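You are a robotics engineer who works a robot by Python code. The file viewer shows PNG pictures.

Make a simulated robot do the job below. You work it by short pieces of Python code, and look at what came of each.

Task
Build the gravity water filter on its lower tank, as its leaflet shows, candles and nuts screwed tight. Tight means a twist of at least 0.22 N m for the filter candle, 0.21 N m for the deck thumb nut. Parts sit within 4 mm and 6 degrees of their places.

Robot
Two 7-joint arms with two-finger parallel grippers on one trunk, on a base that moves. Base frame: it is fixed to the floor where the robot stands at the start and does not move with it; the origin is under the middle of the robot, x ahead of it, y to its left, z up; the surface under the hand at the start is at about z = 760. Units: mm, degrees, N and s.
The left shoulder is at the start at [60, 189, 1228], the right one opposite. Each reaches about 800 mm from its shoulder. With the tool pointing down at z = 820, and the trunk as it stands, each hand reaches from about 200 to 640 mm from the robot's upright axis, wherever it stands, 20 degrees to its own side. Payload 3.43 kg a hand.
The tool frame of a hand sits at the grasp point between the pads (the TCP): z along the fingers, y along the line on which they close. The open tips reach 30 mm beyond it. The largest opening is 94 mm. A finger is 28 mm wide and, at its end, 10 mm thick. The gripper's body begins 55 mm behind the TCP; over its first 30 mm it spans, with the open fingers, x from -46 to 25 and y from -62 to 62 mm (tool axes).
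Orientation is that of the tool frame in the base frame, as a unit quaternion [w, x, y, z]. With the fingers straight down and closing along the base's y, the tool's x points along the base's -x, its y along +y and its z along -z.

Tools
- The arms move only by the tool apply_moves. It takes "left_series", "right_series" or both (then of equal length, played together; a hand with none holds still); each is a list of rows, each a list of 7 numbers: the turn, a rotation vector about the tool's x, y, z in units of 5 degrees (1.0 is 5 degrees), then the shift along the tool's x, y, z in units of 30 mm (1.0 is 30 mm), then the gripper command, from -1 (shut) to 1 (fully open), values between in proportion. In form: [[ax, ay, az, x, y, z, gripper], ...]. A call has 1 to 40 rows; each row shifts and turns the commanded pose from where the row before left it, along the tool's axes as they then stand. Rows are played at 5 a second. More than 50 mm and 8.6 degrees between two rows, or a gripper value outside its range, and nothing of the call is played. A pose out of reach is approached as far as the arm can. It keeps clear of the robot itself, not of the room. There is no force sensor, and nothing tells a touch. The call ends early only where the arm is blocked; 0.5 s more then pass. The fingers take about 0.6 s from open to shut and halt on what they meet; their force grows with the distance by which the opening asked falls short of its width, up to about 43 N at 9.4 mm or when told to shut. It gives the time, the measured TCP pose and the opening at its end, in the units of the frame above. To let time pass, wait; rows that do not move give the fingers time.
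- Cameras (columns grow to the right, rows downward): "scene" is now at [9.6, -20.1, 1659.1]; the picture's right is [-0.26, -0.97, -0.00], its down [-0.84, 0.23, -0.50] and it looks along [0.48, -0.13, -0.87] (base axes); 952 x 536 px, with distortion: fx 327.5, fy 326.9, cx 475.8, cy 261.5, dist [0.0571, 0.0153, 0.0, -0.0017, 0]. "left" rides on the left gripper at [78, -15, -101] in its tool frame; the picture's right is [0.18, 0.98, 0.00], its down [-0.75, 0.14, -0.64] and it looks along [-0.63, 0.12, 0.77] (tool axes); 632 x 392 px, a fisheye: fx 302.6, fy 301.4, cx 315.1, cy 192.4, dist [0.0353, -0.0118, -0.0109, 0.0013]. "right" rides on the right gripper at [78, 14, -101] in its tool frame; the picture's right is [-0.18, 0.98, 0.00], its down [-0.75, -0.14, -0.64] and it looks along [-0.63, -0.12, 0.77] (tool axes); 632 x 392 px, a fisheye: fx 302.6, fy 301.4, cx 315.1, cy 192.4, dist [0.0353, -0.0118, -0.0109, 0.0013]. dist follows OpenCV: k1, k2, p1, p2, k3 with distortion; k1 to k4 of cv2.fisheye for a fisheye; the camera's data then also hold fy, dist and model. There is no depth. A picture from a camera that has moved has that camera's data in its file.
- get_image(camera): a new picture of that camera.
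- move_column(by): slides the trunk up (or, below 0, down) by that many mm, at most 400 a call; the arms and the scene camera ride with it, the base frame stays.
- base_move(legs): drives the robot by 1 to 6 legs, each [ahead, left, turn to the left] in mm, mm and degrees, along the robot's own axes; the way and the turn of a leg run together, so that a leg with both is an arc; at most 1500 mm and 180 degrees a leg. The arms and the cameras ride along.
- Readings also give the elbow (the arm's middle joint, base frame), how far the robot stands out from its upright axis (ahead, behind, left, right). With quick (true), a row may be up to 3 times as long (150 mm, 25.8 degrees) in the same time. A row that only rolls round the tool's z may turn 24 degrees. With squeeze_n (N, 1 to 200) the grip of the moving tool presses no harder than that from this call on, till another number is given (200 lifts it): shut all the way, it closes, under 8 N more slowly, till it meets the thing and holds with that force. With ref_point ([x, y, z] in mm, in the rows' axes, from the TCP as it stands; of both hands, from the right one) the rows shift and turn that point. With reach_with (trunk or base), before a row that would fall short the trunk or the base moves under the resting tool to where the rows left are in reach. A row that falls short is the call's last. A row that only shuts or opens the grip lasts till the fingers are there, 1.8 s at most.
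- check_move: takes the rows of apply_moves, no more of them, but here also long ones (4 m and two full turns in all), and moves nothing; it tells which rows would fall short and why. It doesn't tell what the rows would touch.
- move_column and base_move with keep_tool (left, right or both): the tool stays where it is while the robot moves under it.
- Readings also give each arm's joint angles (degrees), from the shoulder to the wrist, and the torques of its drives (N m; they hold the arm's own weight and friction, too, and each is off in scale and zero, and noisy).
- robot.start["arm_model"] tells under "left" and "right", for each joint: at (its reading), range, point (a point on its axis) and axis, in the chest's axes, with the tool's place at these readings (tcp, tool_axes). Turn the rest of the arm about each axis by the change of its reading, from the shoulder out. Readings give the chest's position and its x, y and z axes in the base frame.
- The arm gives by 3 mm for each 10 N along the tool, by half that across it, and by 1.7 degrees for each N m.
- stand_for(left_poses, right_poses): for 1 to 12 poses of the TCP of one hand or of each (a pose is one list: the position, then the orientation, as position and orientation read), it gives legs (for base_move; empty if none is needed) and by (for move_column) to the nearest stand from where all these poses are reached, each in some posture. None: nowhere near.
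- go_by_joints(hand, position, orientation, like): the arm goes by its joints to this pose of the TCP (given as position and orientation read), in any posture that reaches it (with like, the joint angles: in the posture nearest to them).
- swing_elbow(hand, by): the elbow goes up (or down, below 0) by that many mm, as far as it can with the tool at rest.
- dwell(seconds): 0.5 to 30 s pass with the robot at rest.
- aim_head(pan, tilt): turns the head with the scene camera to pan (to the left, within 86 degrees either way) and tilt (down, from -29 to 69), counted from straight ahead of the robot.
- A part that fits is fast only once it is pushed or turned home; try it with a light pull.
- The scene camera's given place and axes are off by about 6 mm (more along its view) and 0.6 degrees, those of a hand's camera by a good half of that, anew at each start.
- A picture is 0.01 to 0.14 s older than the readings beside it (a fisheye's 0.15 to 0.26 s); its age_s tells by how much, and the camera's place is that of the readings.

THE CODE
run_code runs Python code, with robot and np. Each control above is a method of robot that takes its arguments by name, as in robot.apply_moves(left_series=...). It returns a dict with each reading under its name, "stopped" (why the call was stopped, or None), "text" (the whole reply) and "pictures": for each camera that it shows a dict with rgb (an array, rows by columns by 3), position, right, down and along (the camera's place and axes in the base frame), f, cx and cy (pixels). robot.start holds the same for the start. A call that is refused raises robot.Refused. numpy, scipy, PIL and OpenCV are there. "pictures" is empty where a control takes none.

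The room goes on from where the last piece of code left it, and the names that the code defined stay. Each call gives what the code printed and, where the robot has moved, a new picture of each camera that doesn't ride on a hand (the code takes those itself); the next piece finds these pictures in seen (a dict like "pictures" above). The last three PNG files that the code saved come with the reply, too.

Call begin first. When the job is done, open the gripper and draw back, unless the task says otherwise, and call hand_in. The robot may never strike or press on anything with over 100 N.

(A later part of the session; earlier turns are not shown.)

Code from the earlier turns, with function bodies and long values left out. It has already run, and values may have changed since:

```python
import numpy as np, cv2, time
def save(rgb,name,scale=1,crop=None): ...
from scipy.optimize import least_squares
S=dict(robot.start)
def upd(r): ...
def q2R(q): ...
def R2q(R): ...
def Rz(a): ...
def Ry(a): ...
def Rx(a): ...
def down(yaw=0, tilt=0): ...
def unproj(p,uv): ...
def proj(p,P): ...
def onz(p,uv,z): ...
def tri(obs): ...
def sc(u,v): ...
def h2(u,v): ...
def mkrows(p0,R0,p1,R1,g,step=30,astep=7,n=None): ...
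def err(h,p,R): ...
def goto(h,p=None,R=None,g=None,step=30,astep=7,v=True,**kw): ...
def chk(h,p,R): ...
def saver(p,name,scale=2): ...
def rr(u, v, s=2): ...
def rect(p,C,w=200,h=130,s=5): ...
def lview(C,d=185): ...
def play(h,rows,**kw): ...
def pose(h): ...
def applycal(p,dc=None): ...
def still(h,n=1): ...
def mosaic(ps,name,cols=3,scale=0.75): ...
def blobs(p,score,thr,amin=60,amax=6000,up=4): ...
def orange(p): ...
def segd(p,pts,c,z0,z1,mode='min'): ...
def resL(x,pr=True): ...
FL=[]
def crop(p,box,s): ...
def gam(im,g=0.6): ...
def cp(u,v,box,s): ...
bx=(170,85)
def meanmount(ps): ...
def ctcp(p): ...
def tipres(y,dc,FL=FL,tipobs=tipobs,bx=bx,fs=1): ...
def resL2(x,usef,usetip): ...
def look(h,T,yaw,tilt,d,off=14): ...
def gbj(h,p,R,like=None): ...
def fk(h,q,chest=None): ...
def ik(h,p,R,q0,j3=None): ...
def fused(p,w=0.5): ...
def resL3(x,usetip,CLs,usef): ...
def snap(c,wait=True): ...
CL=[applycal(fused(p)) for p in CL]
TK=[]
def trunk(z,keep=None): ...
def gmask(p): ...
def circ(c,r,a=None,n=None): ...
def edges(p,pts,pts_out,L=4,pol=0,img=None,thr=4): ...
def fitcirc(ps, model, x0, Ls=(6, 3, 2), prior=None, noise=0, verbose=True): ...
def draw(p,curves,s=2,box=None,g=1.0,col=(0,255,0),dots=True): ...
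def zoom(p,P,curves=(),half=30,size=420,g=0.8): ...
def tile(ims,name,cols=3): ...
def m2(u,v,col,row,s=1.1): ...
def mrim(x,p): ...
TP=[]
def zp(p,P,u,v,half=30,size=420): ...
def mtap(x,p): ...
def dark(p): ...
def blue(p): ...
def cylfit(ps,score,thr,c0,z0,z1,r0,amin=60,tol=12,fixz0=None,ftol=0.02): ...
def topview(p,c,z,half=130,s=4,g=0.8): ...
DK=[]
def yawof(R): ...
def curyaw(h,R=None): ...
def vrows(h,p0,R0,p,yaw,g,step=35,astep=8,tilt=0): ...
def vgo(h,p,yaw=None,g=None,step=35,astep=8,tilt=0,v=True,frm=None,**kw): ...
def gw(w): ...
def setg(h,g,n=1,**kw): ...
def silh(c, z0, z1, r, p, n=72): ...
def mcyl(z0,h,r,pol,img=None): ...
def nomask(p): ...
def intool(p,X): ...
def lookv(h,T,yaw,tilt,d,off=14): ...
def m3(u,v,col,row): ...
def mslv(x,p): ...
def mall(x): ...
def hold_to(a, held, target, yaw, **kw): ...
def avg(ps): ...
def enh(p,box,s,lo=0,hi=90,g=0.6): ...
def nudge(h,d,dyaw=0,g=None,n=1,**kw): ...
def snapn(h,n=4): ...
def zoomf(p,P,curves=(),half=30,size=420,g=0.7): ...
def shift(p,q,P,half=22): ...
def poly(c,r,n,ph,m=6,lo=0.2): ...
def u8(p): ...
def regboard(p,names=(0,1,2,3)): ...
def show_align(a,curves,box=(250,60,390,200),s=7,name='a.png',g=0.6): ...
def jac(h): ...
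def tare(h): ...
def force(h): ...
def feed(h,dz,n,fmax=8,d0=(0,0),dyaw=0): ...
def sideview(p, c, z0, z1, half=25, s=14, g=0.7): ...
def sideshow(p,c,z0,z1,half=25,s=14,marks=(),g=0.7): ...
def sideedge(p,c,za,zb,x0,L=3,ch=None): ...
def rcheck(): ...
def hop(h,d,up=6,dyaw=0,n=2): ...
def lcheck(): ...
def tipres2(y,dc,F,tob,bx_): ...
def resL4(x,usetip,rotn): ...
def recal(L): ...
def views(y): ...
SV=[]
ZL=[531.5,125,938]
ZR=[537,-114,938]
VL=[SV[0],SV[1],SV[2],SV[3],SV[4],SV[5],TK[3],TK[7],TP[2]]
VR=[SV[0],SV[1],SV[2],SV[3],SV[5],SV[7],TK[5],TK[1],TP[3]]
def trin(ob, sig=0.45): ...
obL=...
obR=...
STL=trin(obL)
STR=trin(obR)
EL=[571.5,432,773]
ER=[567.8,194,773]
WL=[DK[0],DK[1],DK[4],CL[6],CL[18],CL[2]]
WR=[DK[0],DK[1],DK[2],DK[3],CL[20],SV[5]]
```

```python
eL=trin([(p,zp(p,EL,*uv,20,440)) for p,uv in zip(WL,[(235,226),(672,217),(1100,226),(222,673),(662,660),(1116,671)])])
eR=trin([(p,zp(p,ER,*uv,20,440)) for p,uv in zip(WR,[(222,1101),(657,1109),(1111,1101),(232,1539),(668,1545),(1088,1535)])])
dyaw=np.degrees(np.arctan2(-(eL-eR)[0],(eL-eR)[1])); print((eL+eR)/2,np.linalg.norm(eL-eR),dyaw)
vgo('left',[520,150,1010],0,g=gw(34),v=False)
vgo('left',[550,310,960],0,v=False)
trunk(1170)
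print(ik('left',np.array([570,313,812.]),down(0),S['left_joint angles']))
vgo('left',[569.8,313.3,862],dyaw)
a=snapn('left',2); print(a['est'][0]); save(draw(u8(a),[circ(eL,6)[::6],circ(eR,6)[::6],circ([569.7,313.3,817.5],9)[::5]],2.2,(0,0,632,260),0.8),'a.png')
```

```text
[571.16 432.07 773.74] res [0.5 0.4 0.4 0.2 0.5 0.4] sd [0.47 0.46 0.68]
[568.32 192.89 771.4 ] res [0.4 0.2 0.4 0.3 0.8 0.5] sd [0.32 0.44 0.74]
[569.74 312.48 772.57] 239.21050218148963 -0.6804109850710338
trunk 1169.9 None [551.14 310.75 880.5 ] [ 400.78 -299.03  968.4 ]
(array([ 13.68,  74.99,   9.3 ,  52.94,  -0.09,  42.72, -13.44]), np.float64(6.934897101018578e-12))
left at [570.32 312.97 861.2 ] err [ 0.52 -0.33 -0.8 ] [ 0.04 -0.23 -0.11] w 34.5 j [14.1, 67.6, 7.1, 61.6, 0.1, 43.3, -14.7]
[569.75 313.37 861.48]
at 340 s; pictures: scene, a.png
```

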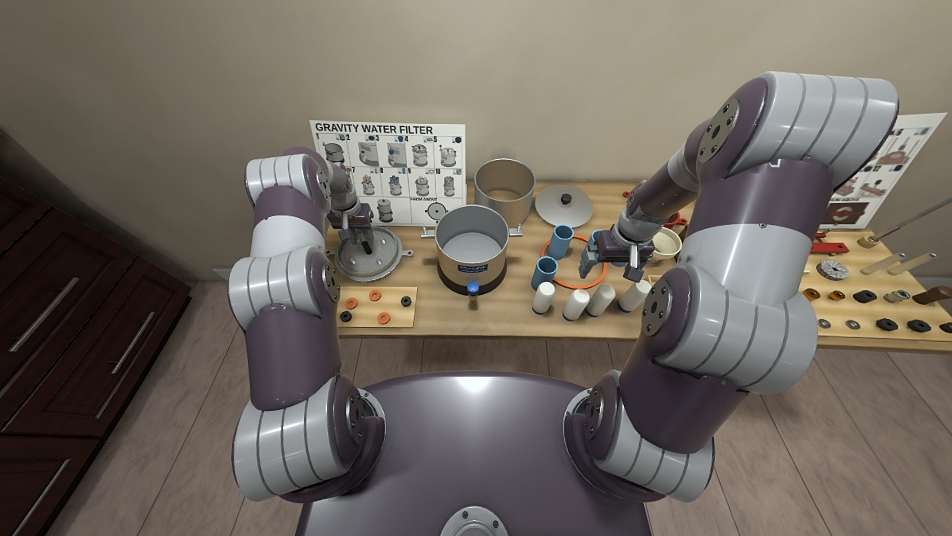

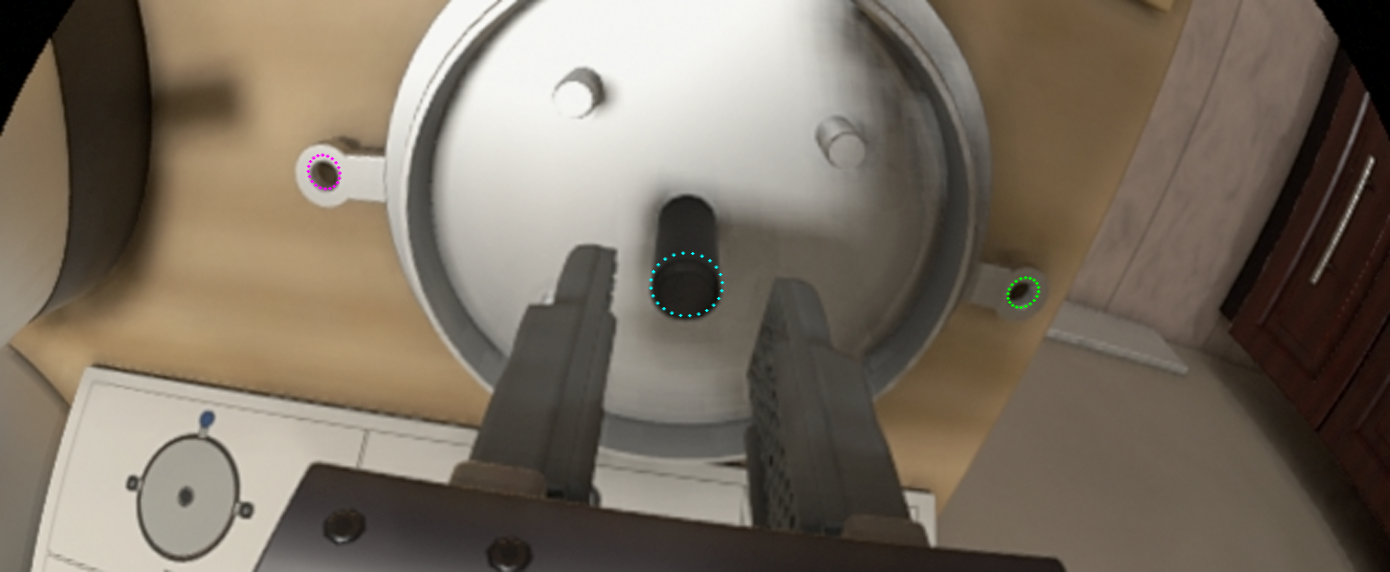

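```python
vgo('left',[570.0,313.2,813],dyaw,frm=a['est'],step=12)
a=snapn('left',2); print(a['est'][0]); tare('left')
print(setg('left',-1,squeeze_n=200)); b=snapn('left',2); print(b['est'][0],force('left'))
nudge('left',[0,0,30],n=4); c=snapn('left',3); print(c['est'][0],force('left'),S['left_gripper_width'])
tile([draw(u8(p),[],2.2,(0,0,632,260),0.8) for p in (b,c)],'a.png',1)
```

```text
left at [569.38 313.47 813.6 ] err [-0.62  0.27  0.6 ] [-0.02  0.11 -0.11] w 34.5 j [14.0, 75.5, 6.9, 55.7, 0.1, 41.8, -14.6]
[569.12 313.75 812.81]
17.4
[569.13 313.87 812.71] [ 0.18 -0.26 -0.72]
[569.33 313.79 842.79] [-0.04 -0.01 -5.76] 17.4
at 345 s; pictures: scene, a.png
```

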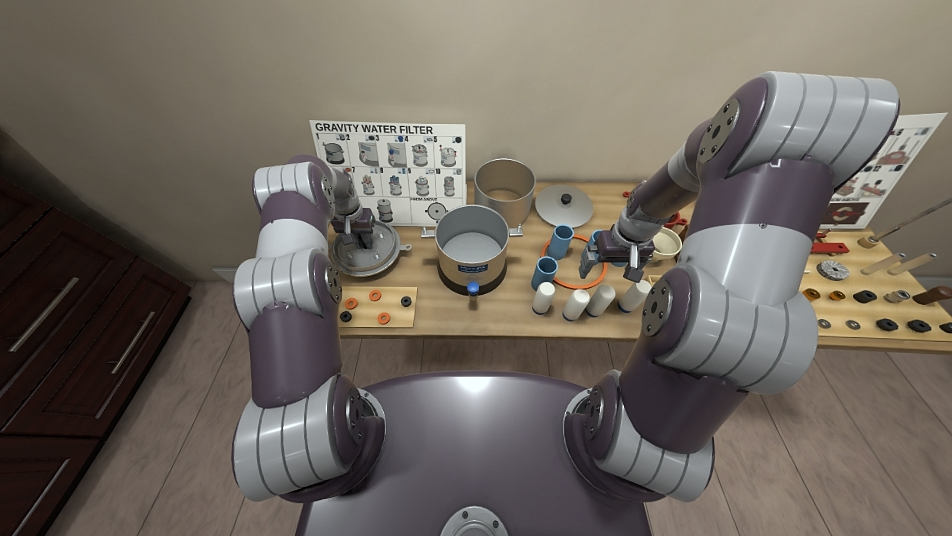

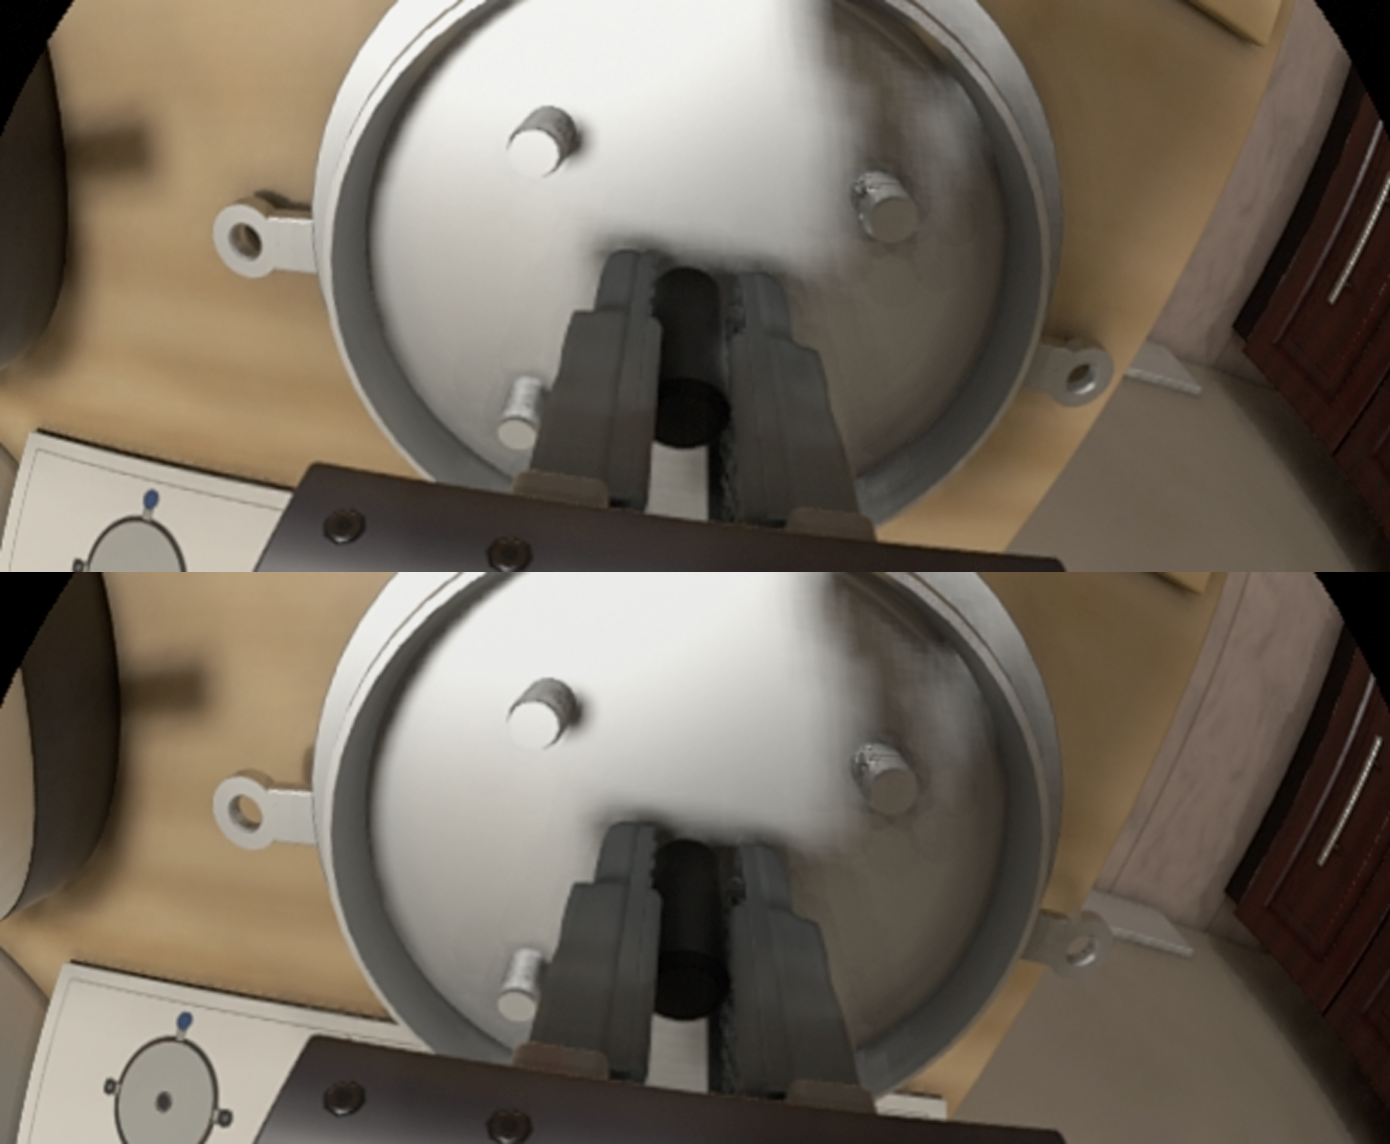

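```python
PB,RB=b['est']
tile([zoomf(b,eL,half=16,size=480,g=0.8),zoomf(b,eR,half=16,size=480,g=0.8)],'a.png',2)
trunk(1280)
vgo('left',[565,300,1025],dyaw,step=20)
vgo('left',[534,6.2,1025],1.3,step=25)
a=snapn('left',3); print(a['est'][0],yawof(a['est'][1]))
save(draw(u8(a),[circ(STL,4)[::8],circ(STR,4)[::8]],2.2,(0,0,632,260),0.8),'b.png')
```

```text
trunk 1277.9 None [570.44 313.23 949.5 ] [ 400.49 -300.22 1076.6 ]
left at [ 564.    301.55 1026.6 ] err [-1.    1.55  1.6 ] [-0.04  0.23 -0.11] w 17.4 j [12.8, 59.0, 6.0, 68.8, 0.1, 46.3, -13.4]
left at [ 536.57    2.99 1022.5 ] err [ 2.57 -3.21 -2.5 ] [ 0.4  -0.27  0.47] w 17.4 j [-21.3, 57.0, 8.5, 69.9, -0.7, 44.3, 23.7]
[ 535.91    2.58 1023.15] 1.6960715935753308
at 352 s; pictures: scene, a.png, b.png
```

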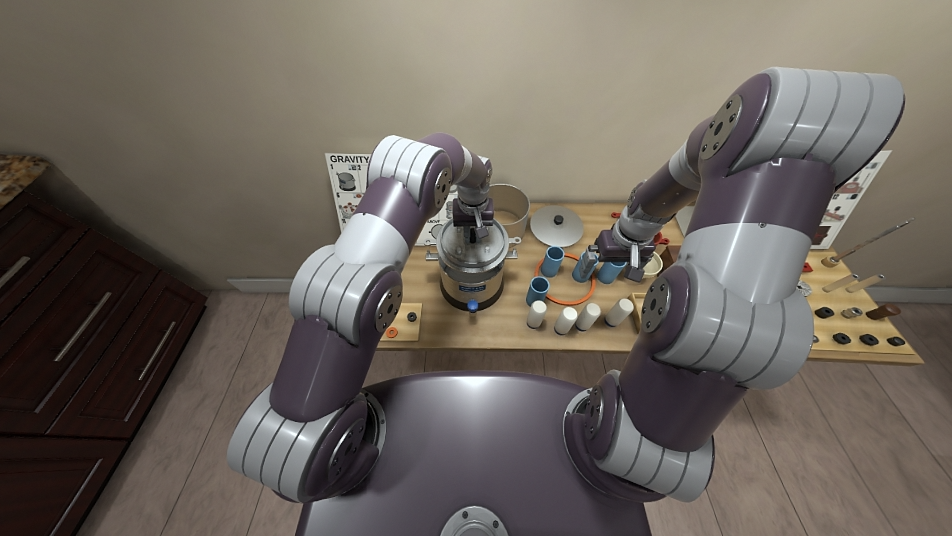

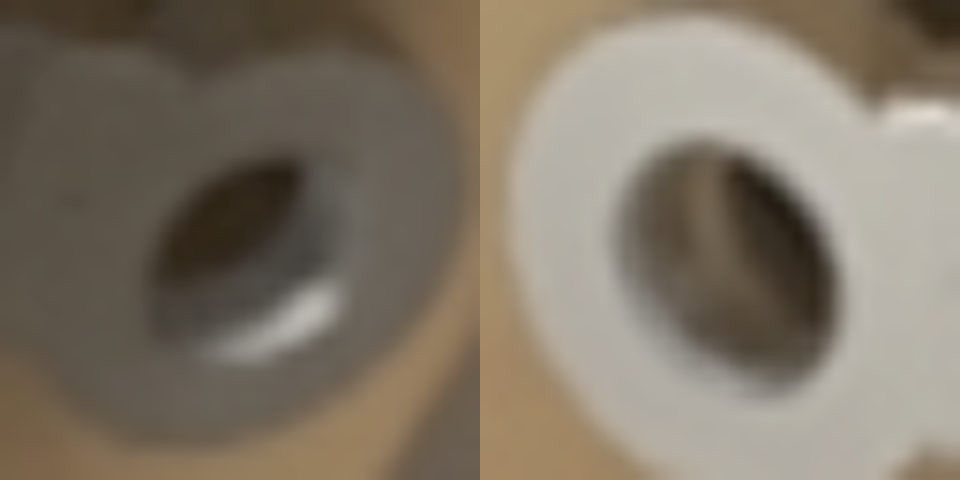

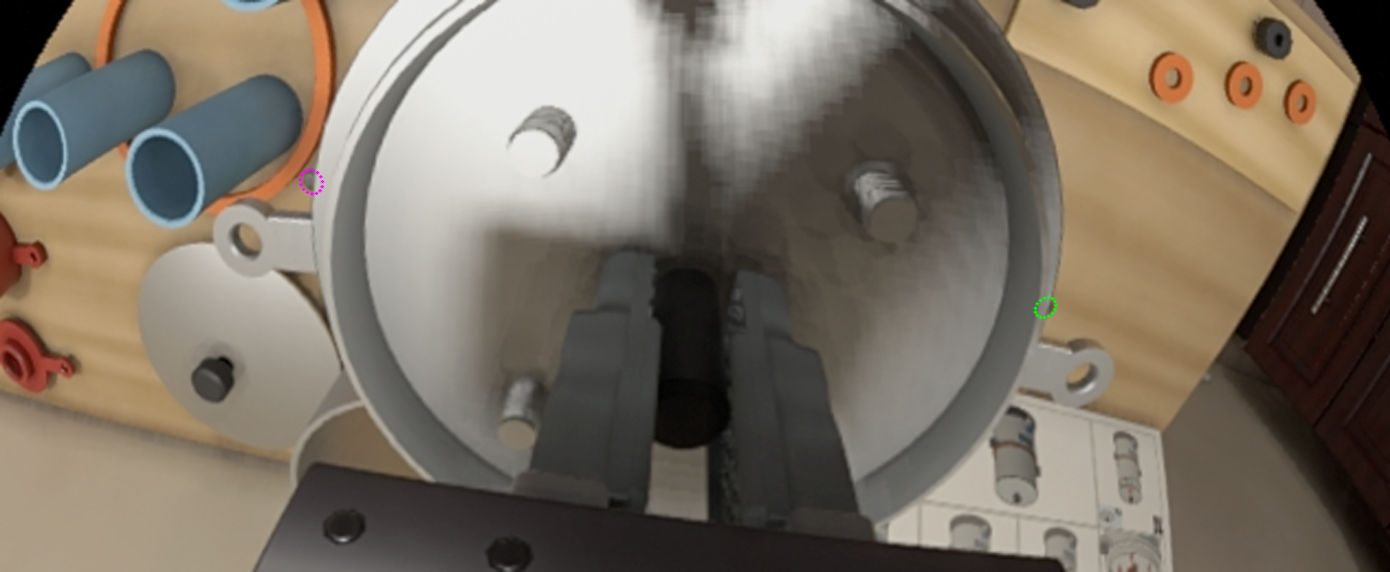

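```python
uL=zp(b,eL,252,258,16,480); uR=zp(b,eR,727,268,16,480)
zz=least_squares(lambda z:np.linalg.norm(onz(b,uL,z[0])-onz(b,uR,z[0]))-240,[772]).x[0]
hL=intool(b,onz(b,uL,zz)); hR=intool(b,onz(b,uR,zz)); print(zz,hL,hR,(hL+hR)/2)
HD=(hL+hR)/2; dvec=down(0)@(hL-hR); hyaw=np.degrees(np.arctan2(-dvec[0],dvec[1])); print('ear yaw in hand',hyaw)
TC=np.array([534.0,6.2])
hold_to(a,HD,[*TC,946.6+14],1.32-hyaw,step=10)
a=snapn('left',3); P,R=a['est']; print(P,yawof(R),P+R@hL,P+R@hR)
tile([zoomf(a,X,[circ(X,3.5)[::8],circ(P+R@hh,6)[::8]],half=30,size=660,g=0.8) for X,hh in((STR,hR),(STL,hL))],'a.png',2)
```

```text
772.4143699373872 [ -1.91 120.01  40.29] [  -0.96 -119.99   40.3 ] [-1.43  0.01 40.29]
ear yaw in hand -0.22660021657125273
left at [532.97   6.21 999.2 ] err [ 0.4   0.06 -1.69] [-0.05 -0.36  0.  ] w 17.4 j [-20.9, 58.7, 9.7, 69.8, -0.1, 41.4, 22.8]
[532.49   6.13 999.97] 1.6830839082057911 [531.05 126.12 959.62] [ 537.15 -113.8   959.75]
at 353 s; pictures: scene, a.png
```

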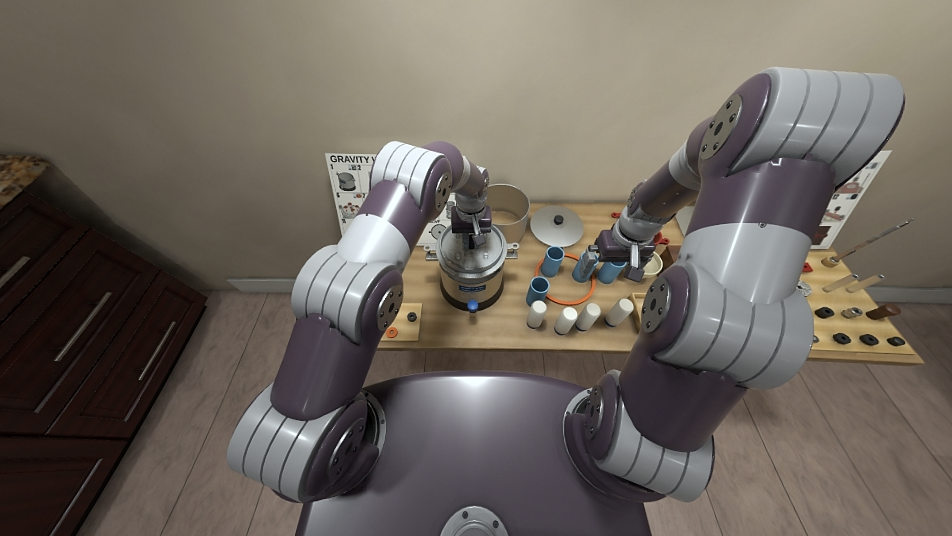

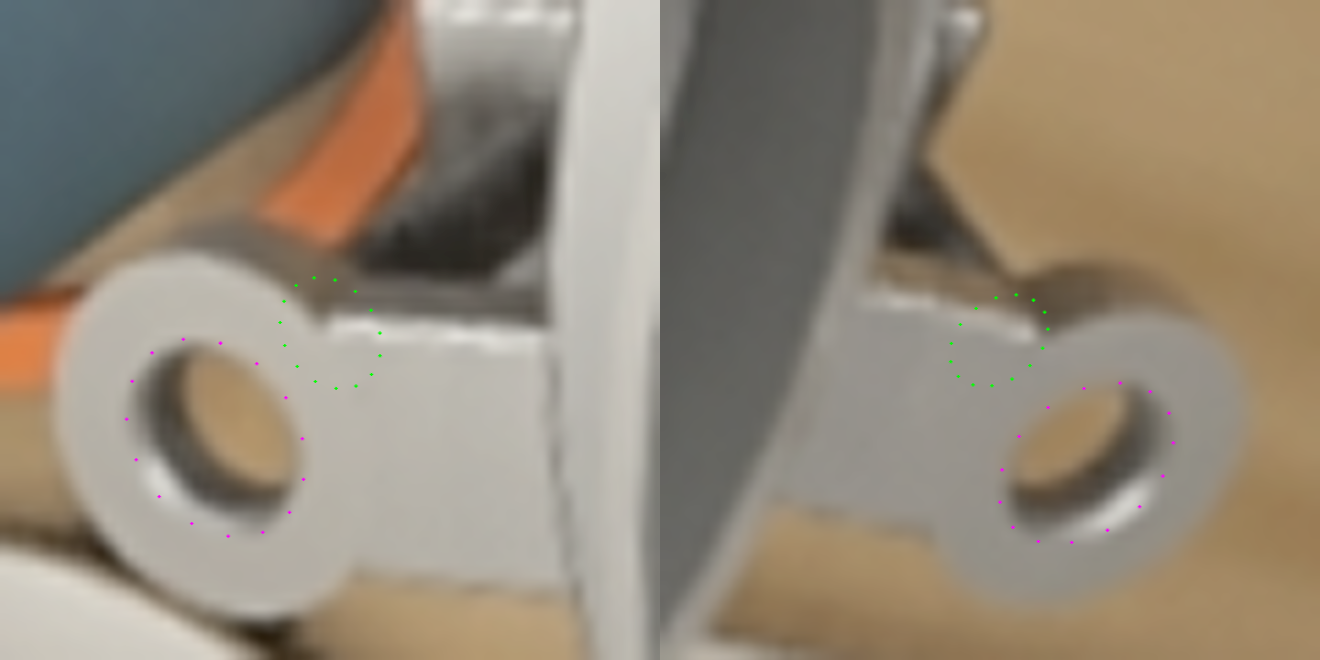

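```python
vgo('right',[470,-230,1010],40,g=-1)
r1=snapn('right',3); a=snapn('left',3); P,R=a['est']
save(np.hstack([sideshow(p,X,905,985,18,11,(-12,-5.5,-4.2,0,4.2,5.5,12),g=0.8) for p,X in((a,STL),(a,STR),(r1,STR))]),'a.png')
save(u8(r1)['rgb'],'b.png',2)
```

```text
right at [ 471.18 -230.45 1008.1 ] err [ 1.18 -0.45 -1.9 ] [ 0.22 -0.14  0.11] w 0.1 j [5.5, 44.3, 13.4, 97.4, 0.3, 24.6, -46.0]
at 356 s; pictures: scene, a.png, b.png
```

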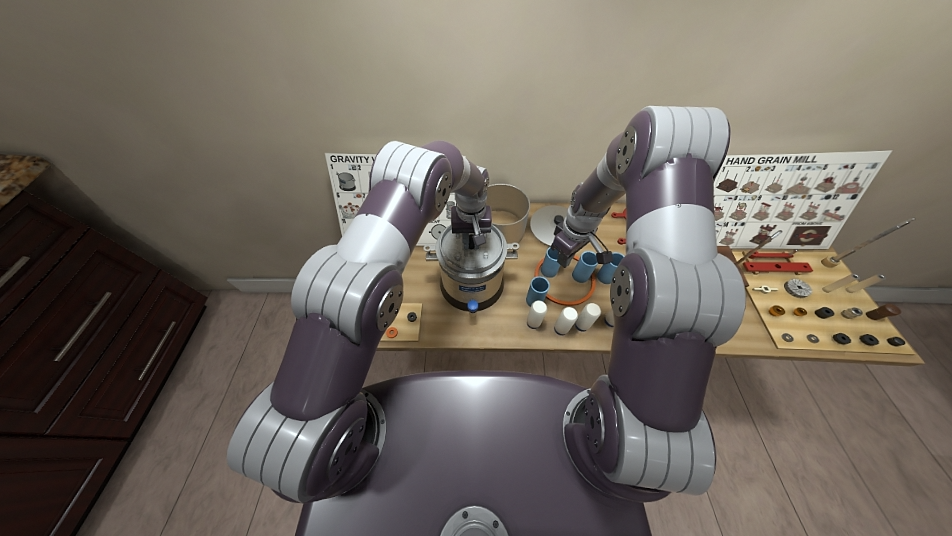

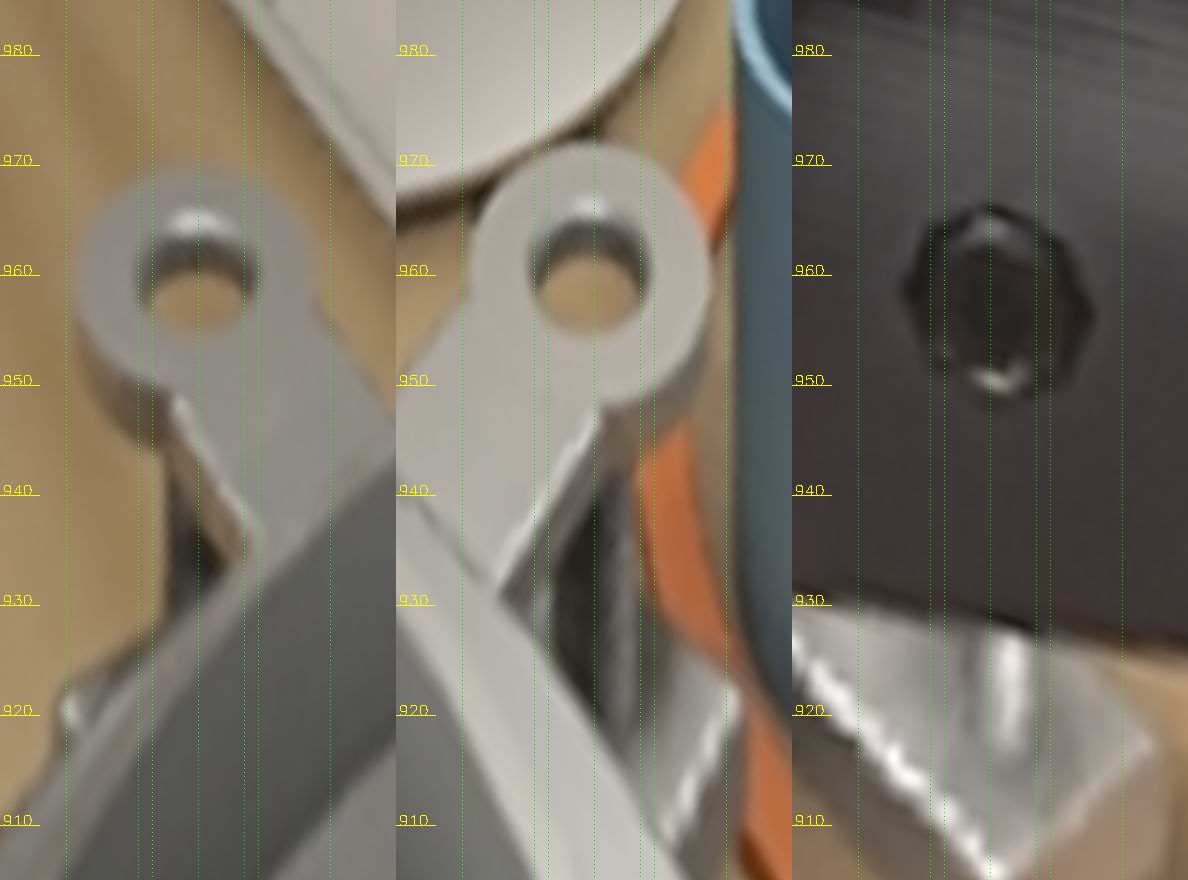

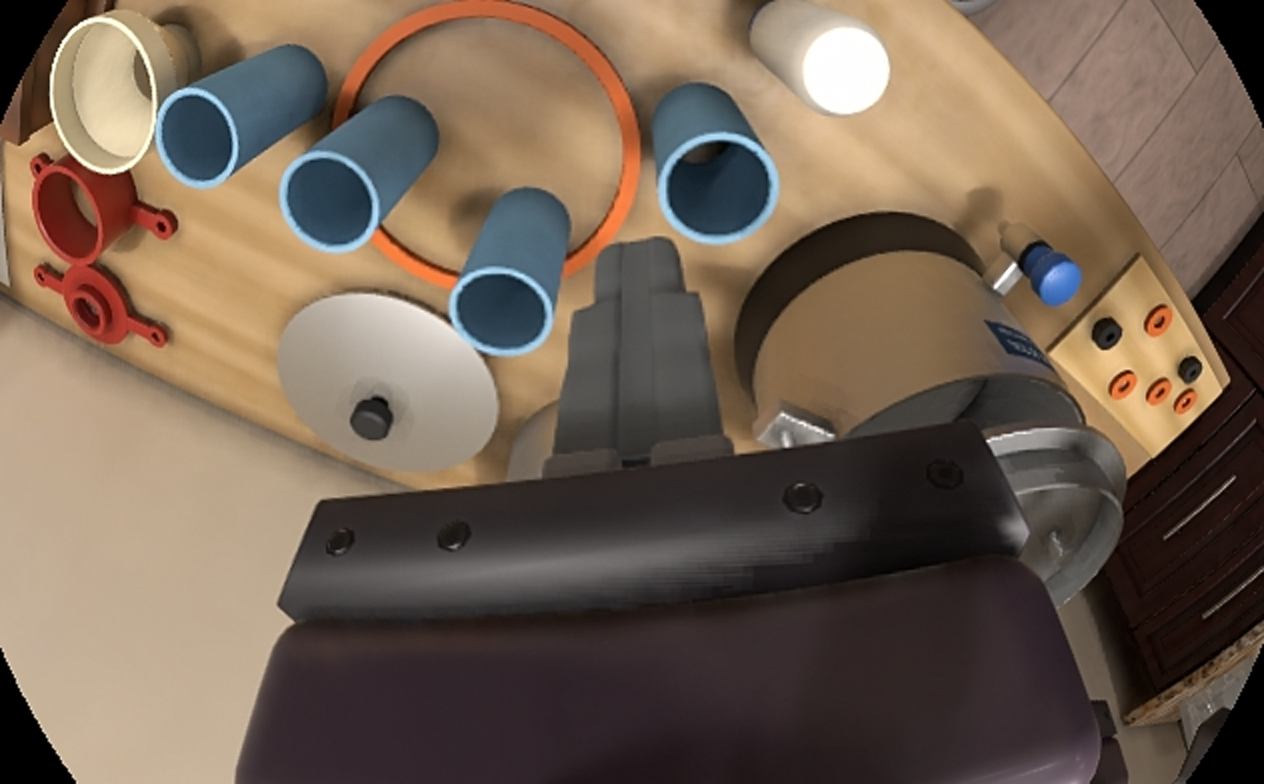

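```python
vgo('right',[575,-270,985],0)
r1=snapn('right',3); a=snapn('left',3); P,R=a['est']
print([sideview(p,X,900,901)[3] for p,X in((a,STL),(a,STR),(r1,STR))])
save(np.hstack([sideshow(p,X,905,985,18,11,(-12,-5.5,-4.2,0,4.2,5.5,12),g=0.8) for p,X in((a,STL),(a,STR),(r1,STR))]),'a.png')
```

```text
right at [ 575.2  -269.25  986.  ] err [0.2  0.75 1.  ] [-0.15  0.2   0.02] w 0.1 j [8.7, 66.1, 3.3, 66.6, -0.2, 43.9, -8.8]
[array([ 0.87, -0.49,  0.  ]), array([-0.79, -0.62,  0.  ]), array([ 0.96, -0.27,  0.  ])]
at 359 s; pictures: scene, a.png
```

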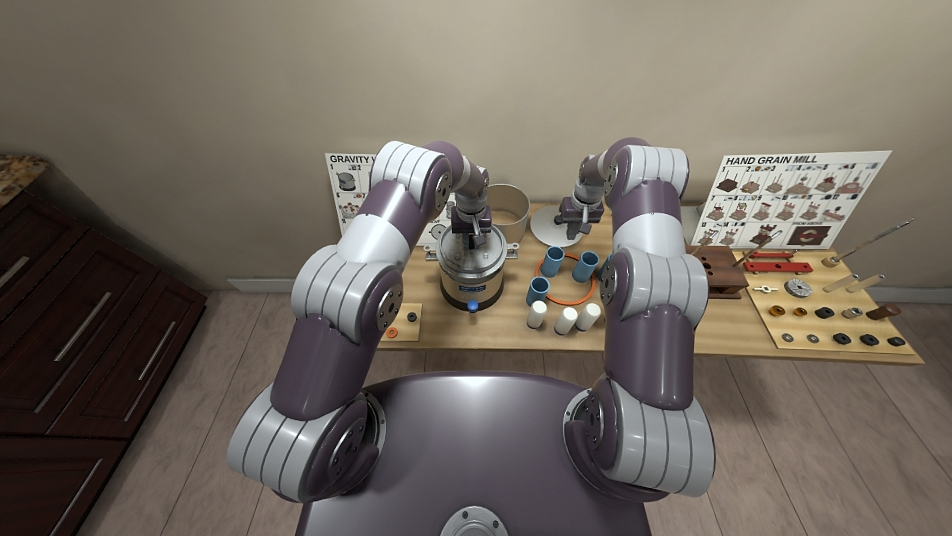

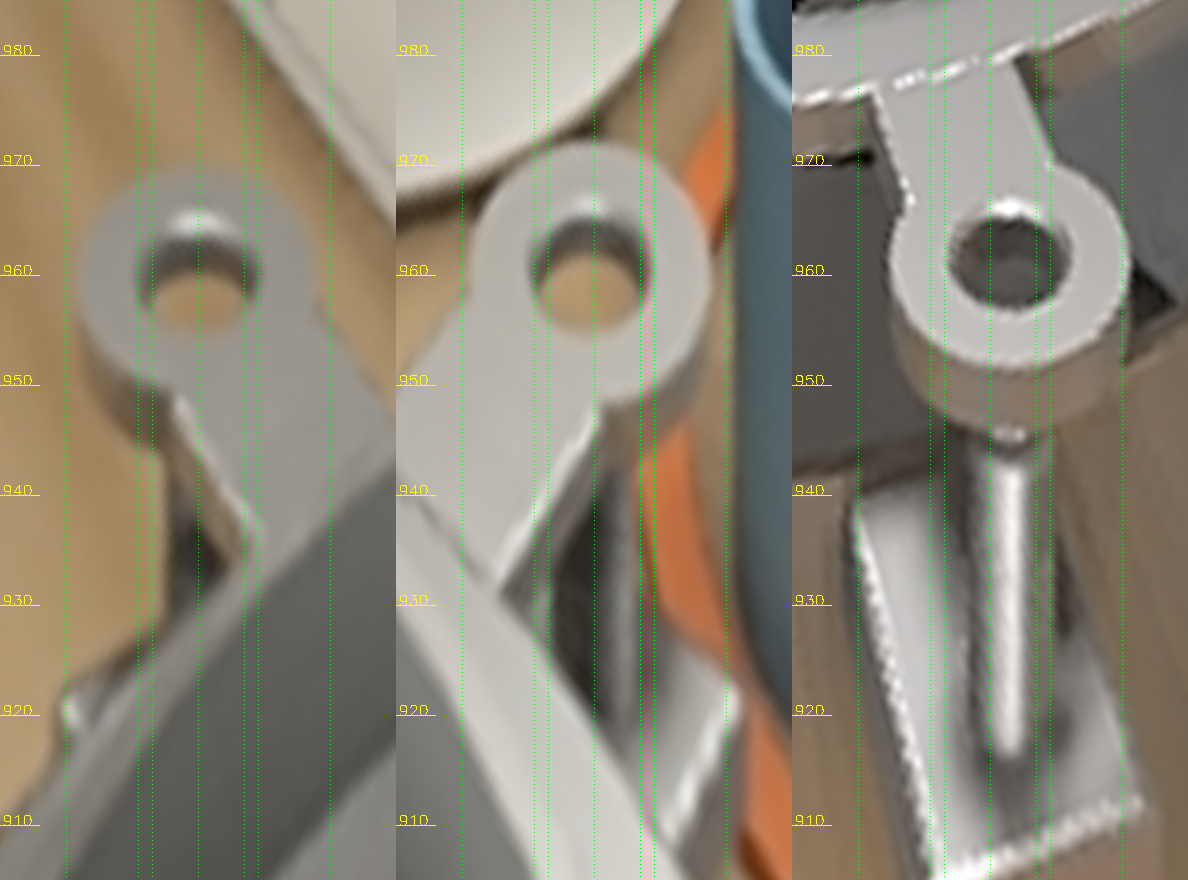

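```python
nudge('left',[0.3,-0.4,-3],-0.2,n=2); tare('left')
ok=feed('left',2.5,5,9)
if ok: ok=feed('left',4,8,9)
r1=snapn('right',3); a=snapn('left',3); P,R=a['est']; print(P,P+R@hL,P+R@hR)
save(np.hstack([sideshow(p,X,895,975,18,11,(-4,0,4),g=0.8) for p,X in((a,STL),(a,STR),(r1,STR))]),'a.png')
```

```text
[532.34   7.58 998.1 ] F [ 0.73 -0.58 -1.21]
   [532.36   7.26 994.3 ] F [-0.26 -0.32 -0.05]
   [531.35   7.09 991.7 ] F [ 0.49  0.29 -0.36]
   [531.69   7.33 989.5 ] F [ 1.19 -2.16 -2.39]
   [531.33   8.26 987.3 ] F [ 1.28 -1.74 -1.33]
   [534.64   8.57 982.9 ] F [ 0.17 -0.56 -1.17]
   [532.51   7.97 977.9 ] F [-0.18 -0.59  0.08]
   [531.4    6.68 975.5 ] F [ 0.62 -0.47 -0.66]
   [532.73   7.41 970.9 ] F [ 0.32 -0.82 -0.16]
   [533.18   7.36 966.3 ] F [ 0.   -0.43 -0.39]
   [532.31   6.28 965.8 ] F [ 0.81 -0.98  3.81]
   [532.21   6.24 965.8 ] F [-1.11  1.07 13.75]
[531.62   6.36 965.12] [530.79 126.28 924.54] [ 535.38 -113.68  925.12]
at 370 s; pictures: scene, a.png
```

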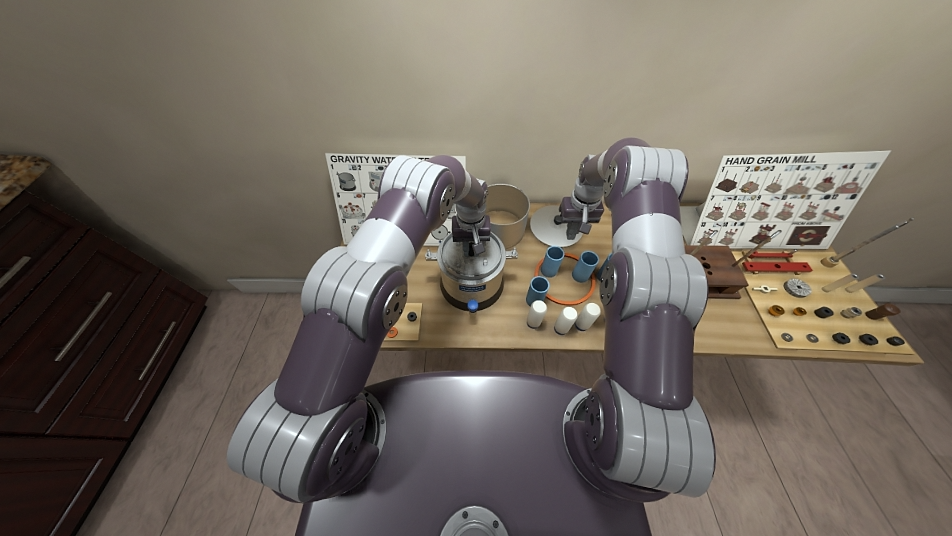

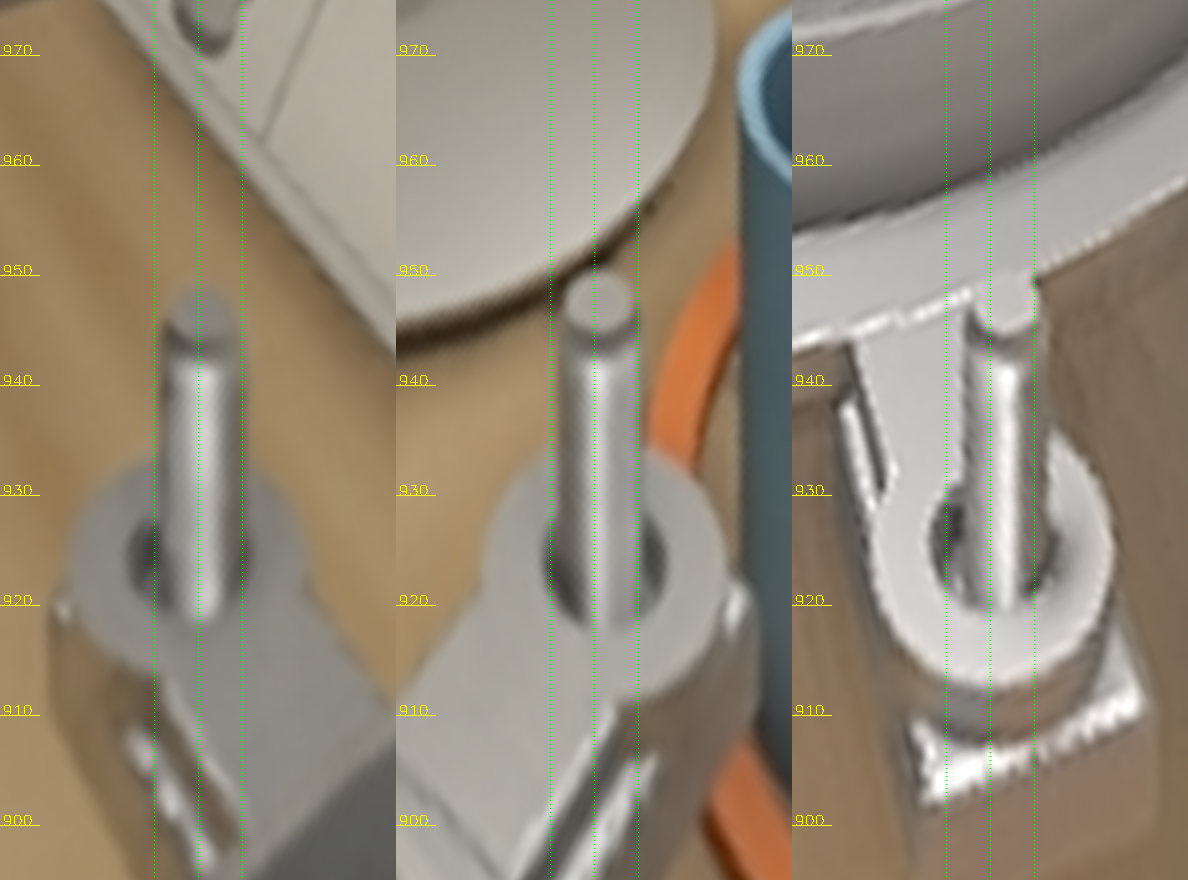

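```python
nudge('left',[0,0,7],n=2); print(force('left'))
hop('left',[1.2,0,0],up=2); 
feed('left',2,4,5)
r1=snapn('right',3); a=snapn('left',3); P,R=a['est']; print(P,P+R@hL,P+R@hR)
save(np.hstack([sideshow(p,X,895,975,18,11,(-4,0,4),g=0.8) for p,X in((a,STL),(a,STR),(r1,STR))]),'a.png')
```

```text
[ 0.64 -0.4  -0.24]
   [533.64   8.4  966.4 ] F [ 0.21 -0.48  0.88]
   [533.08   7.33 965.7 ] F [-0.17 -0.03  7.79]
[533.2    6.63 965.23] [532.32 126.64 924.94] [ 536.99 -113.31  924.93]
at 374 s; pictures: scene, a.png
```

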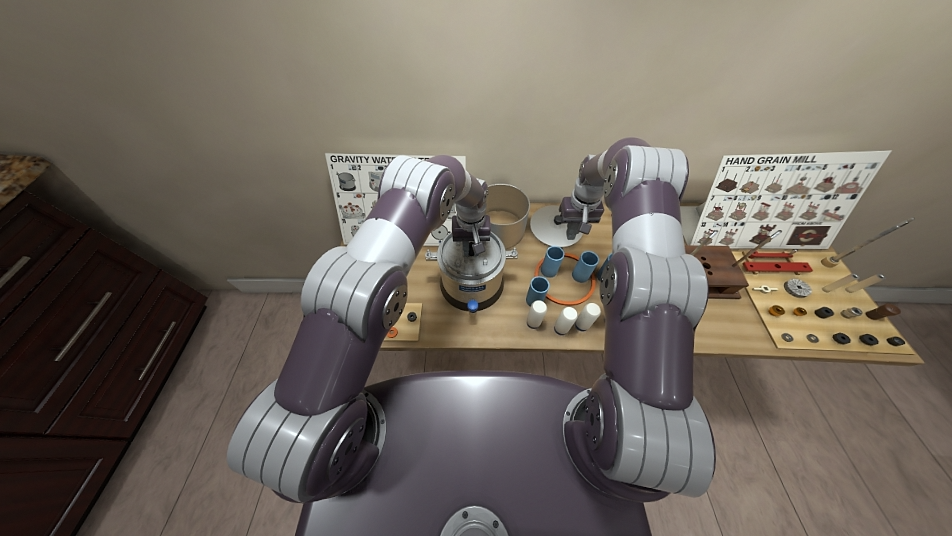

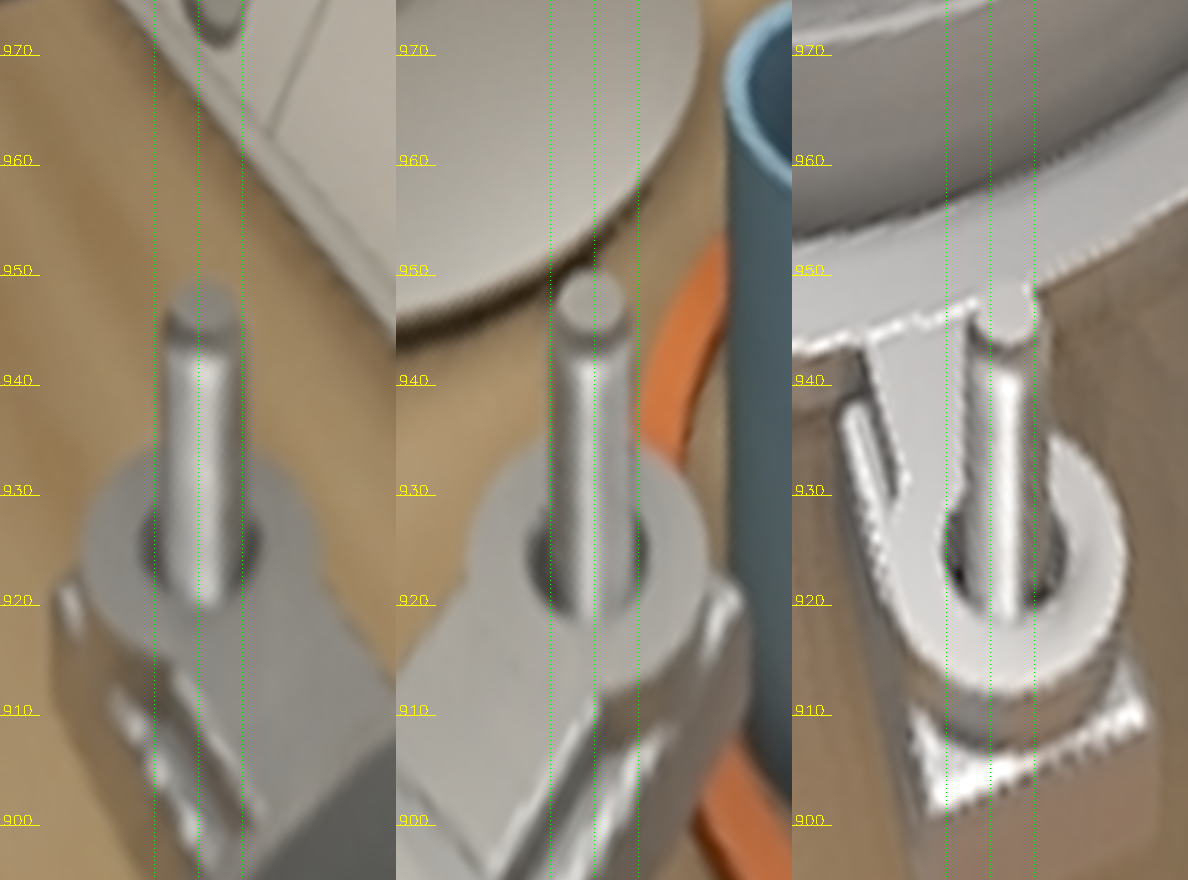

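```python
setg('left',gw(34)); nudge('left',[0,0,60],n=4)
vgo('right',[480,-330,1030],0,v=False)
for nm,uvs in [('step outer',[(8,226),(193,250),(391,274),(576,303)]),('step inner',[(80,215),(265,243),(445,270),(607,300)])]:
    def f(t):
        o=[]
        for i,uv in enumerate(uvs):
            p=applycal(FL[i]); P,R=ctcp(p); o.append(proj(p,P+R@np.array([t[0],-(p['w']/2+t[1]),t[2]]))[0]-cp(*uv,bx,5))
        return np.concatenate(o)
    s_=least_squares(f,[14,12,15]); print(nm,s_.x,np.abs(s_.fun).max())
DV=[]
for p,yaw in [([555,6,1040],0),([534,50,1030],-80),([534,-30,1040],80),([500,6,1020],0),([534,126,1010],0),([520,140,1000],-60)]:
    try: vgo('left',p,yaw,g=gw(80),v=False); DV.append(snapn('left',2))
    except Exception as e: print(e)
mosaic([u8(p) for p in DV],'a.png',2,1.1)
```

```text
step outer [15.6  13.36 -2.31] 0.9903274854504218
step inner [10.95 10.44  7.58] 1.1987237707832321
at 395 s; pictures: scene, a.png
```

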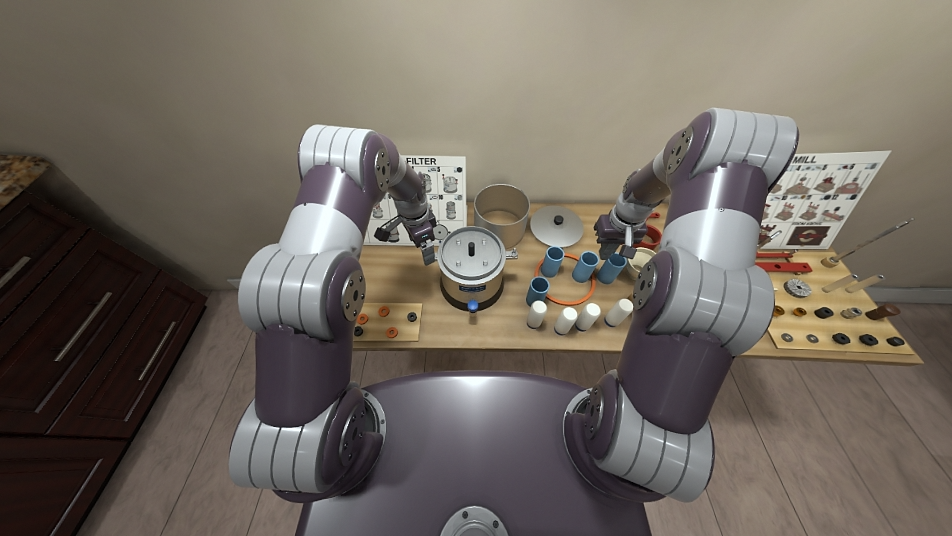

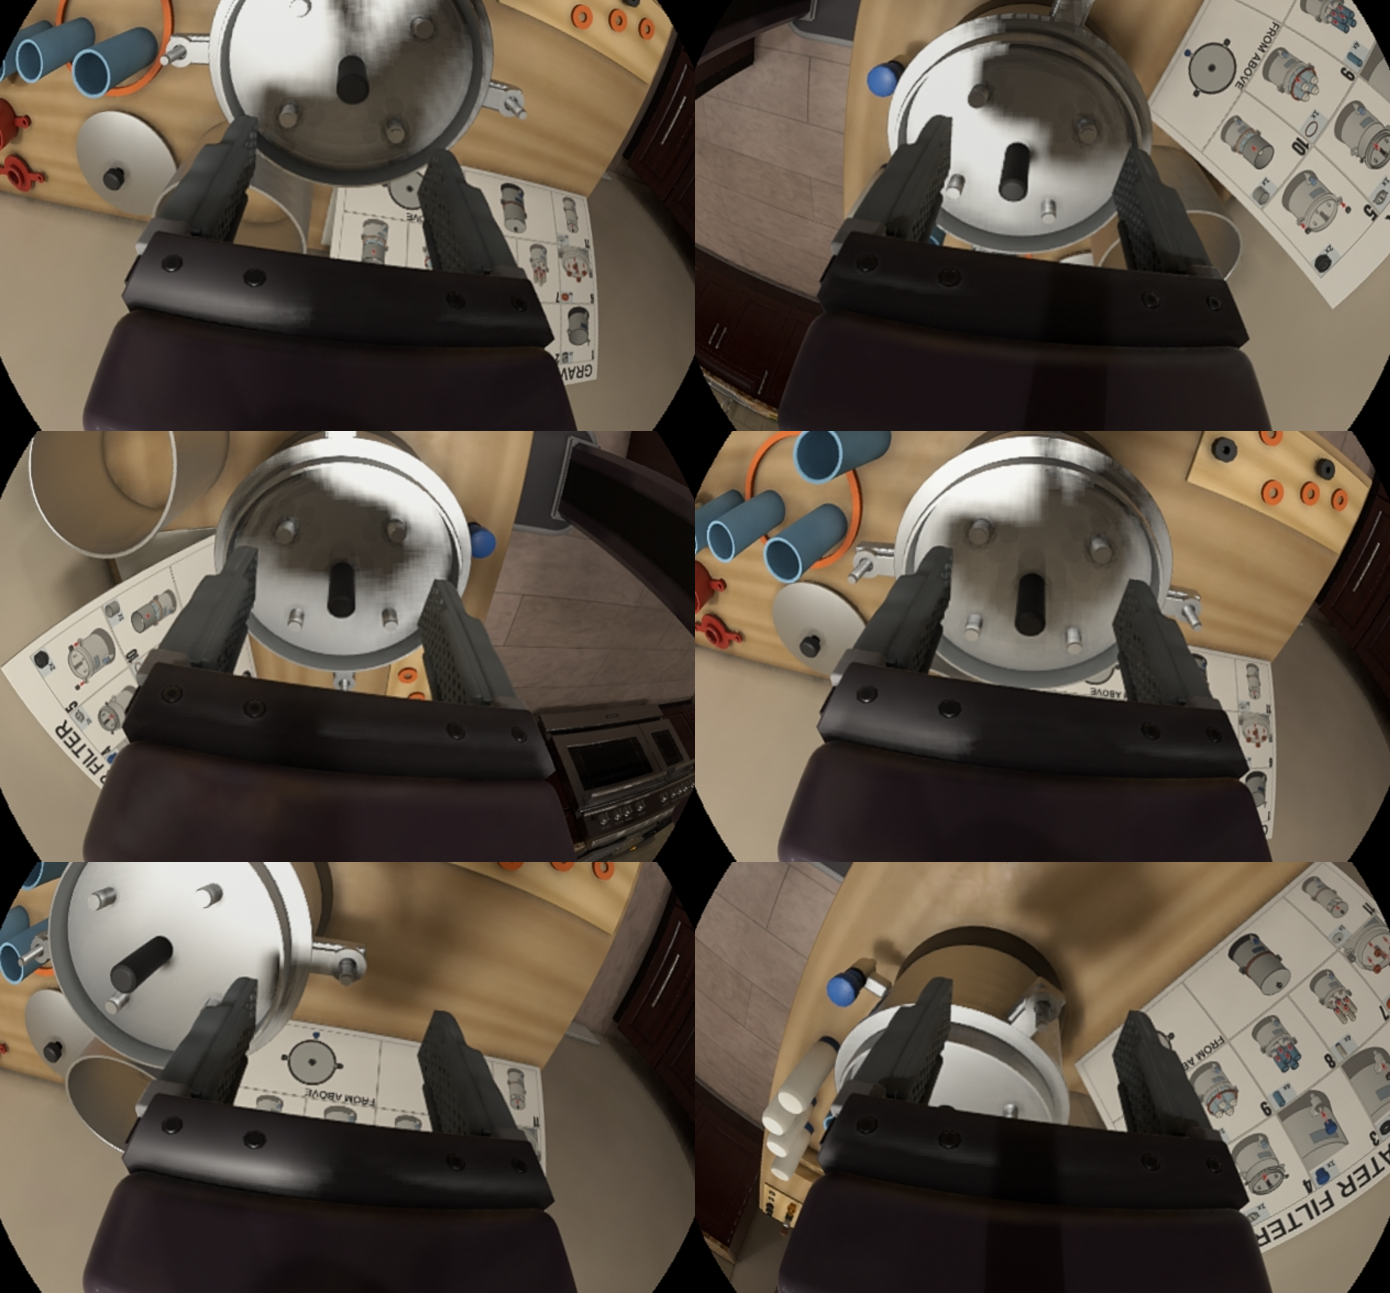

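```python
def farpart(p,c,r,half=60,n=40,near=False):
    d=np.array(c[:2])-p['position'][:2]; a0=np.arctan2(d[1],d[0])+(np.pi if near else 0); a=a0+np.radians(np.linspace(-half,half,n))
    return circ(c,r,a),circ(c,r+1,a)
def mfl(x,p): return [(circ(np.r_[x[:2],x[2]],x[3]),circ(np.r_[x[:2],x[2]],x[3]+1),0)]
def rplot(p,c,z,r0=75,r1=115,s=10,g=0.8):
    A=np.radians(np.arange(0,360,0.3)); Rr=np.arange(r0,r1,1/s); AA,RR=np.meshgrid(A,Rr)
    uv=proj(p,np.c_[c[0]+RR.ravel()*np.cos(AA.ravel()),c[1]+RR.ravel()*np.sin(AA.ravel()),np.full(AA.size,z)]).reshape(AA.shape+(2,)).astype(np.float32)
    im=np.ascontiguousarray(gam(np.clip(cv2.remap(p['rgb'].astype(np.float32),uv[...,0],uv[...,1],cv2.INTER_CUBIC),0,255),g))
    for r in range(r0,r1,5): im[(r-r0)*s,::8]=(0,255,0); cv2.putText(im,str(r),(2,(r-r0)*s),0,0.45,(255,255,0),1)
    return im
save(np.vstack([rplot(DV[i],TC,z,s=8) for i,z in((3,925),(3,945),(2,925),(2,945))]),'a.png')
```

```text
at 395 s; pictures: a.png
```

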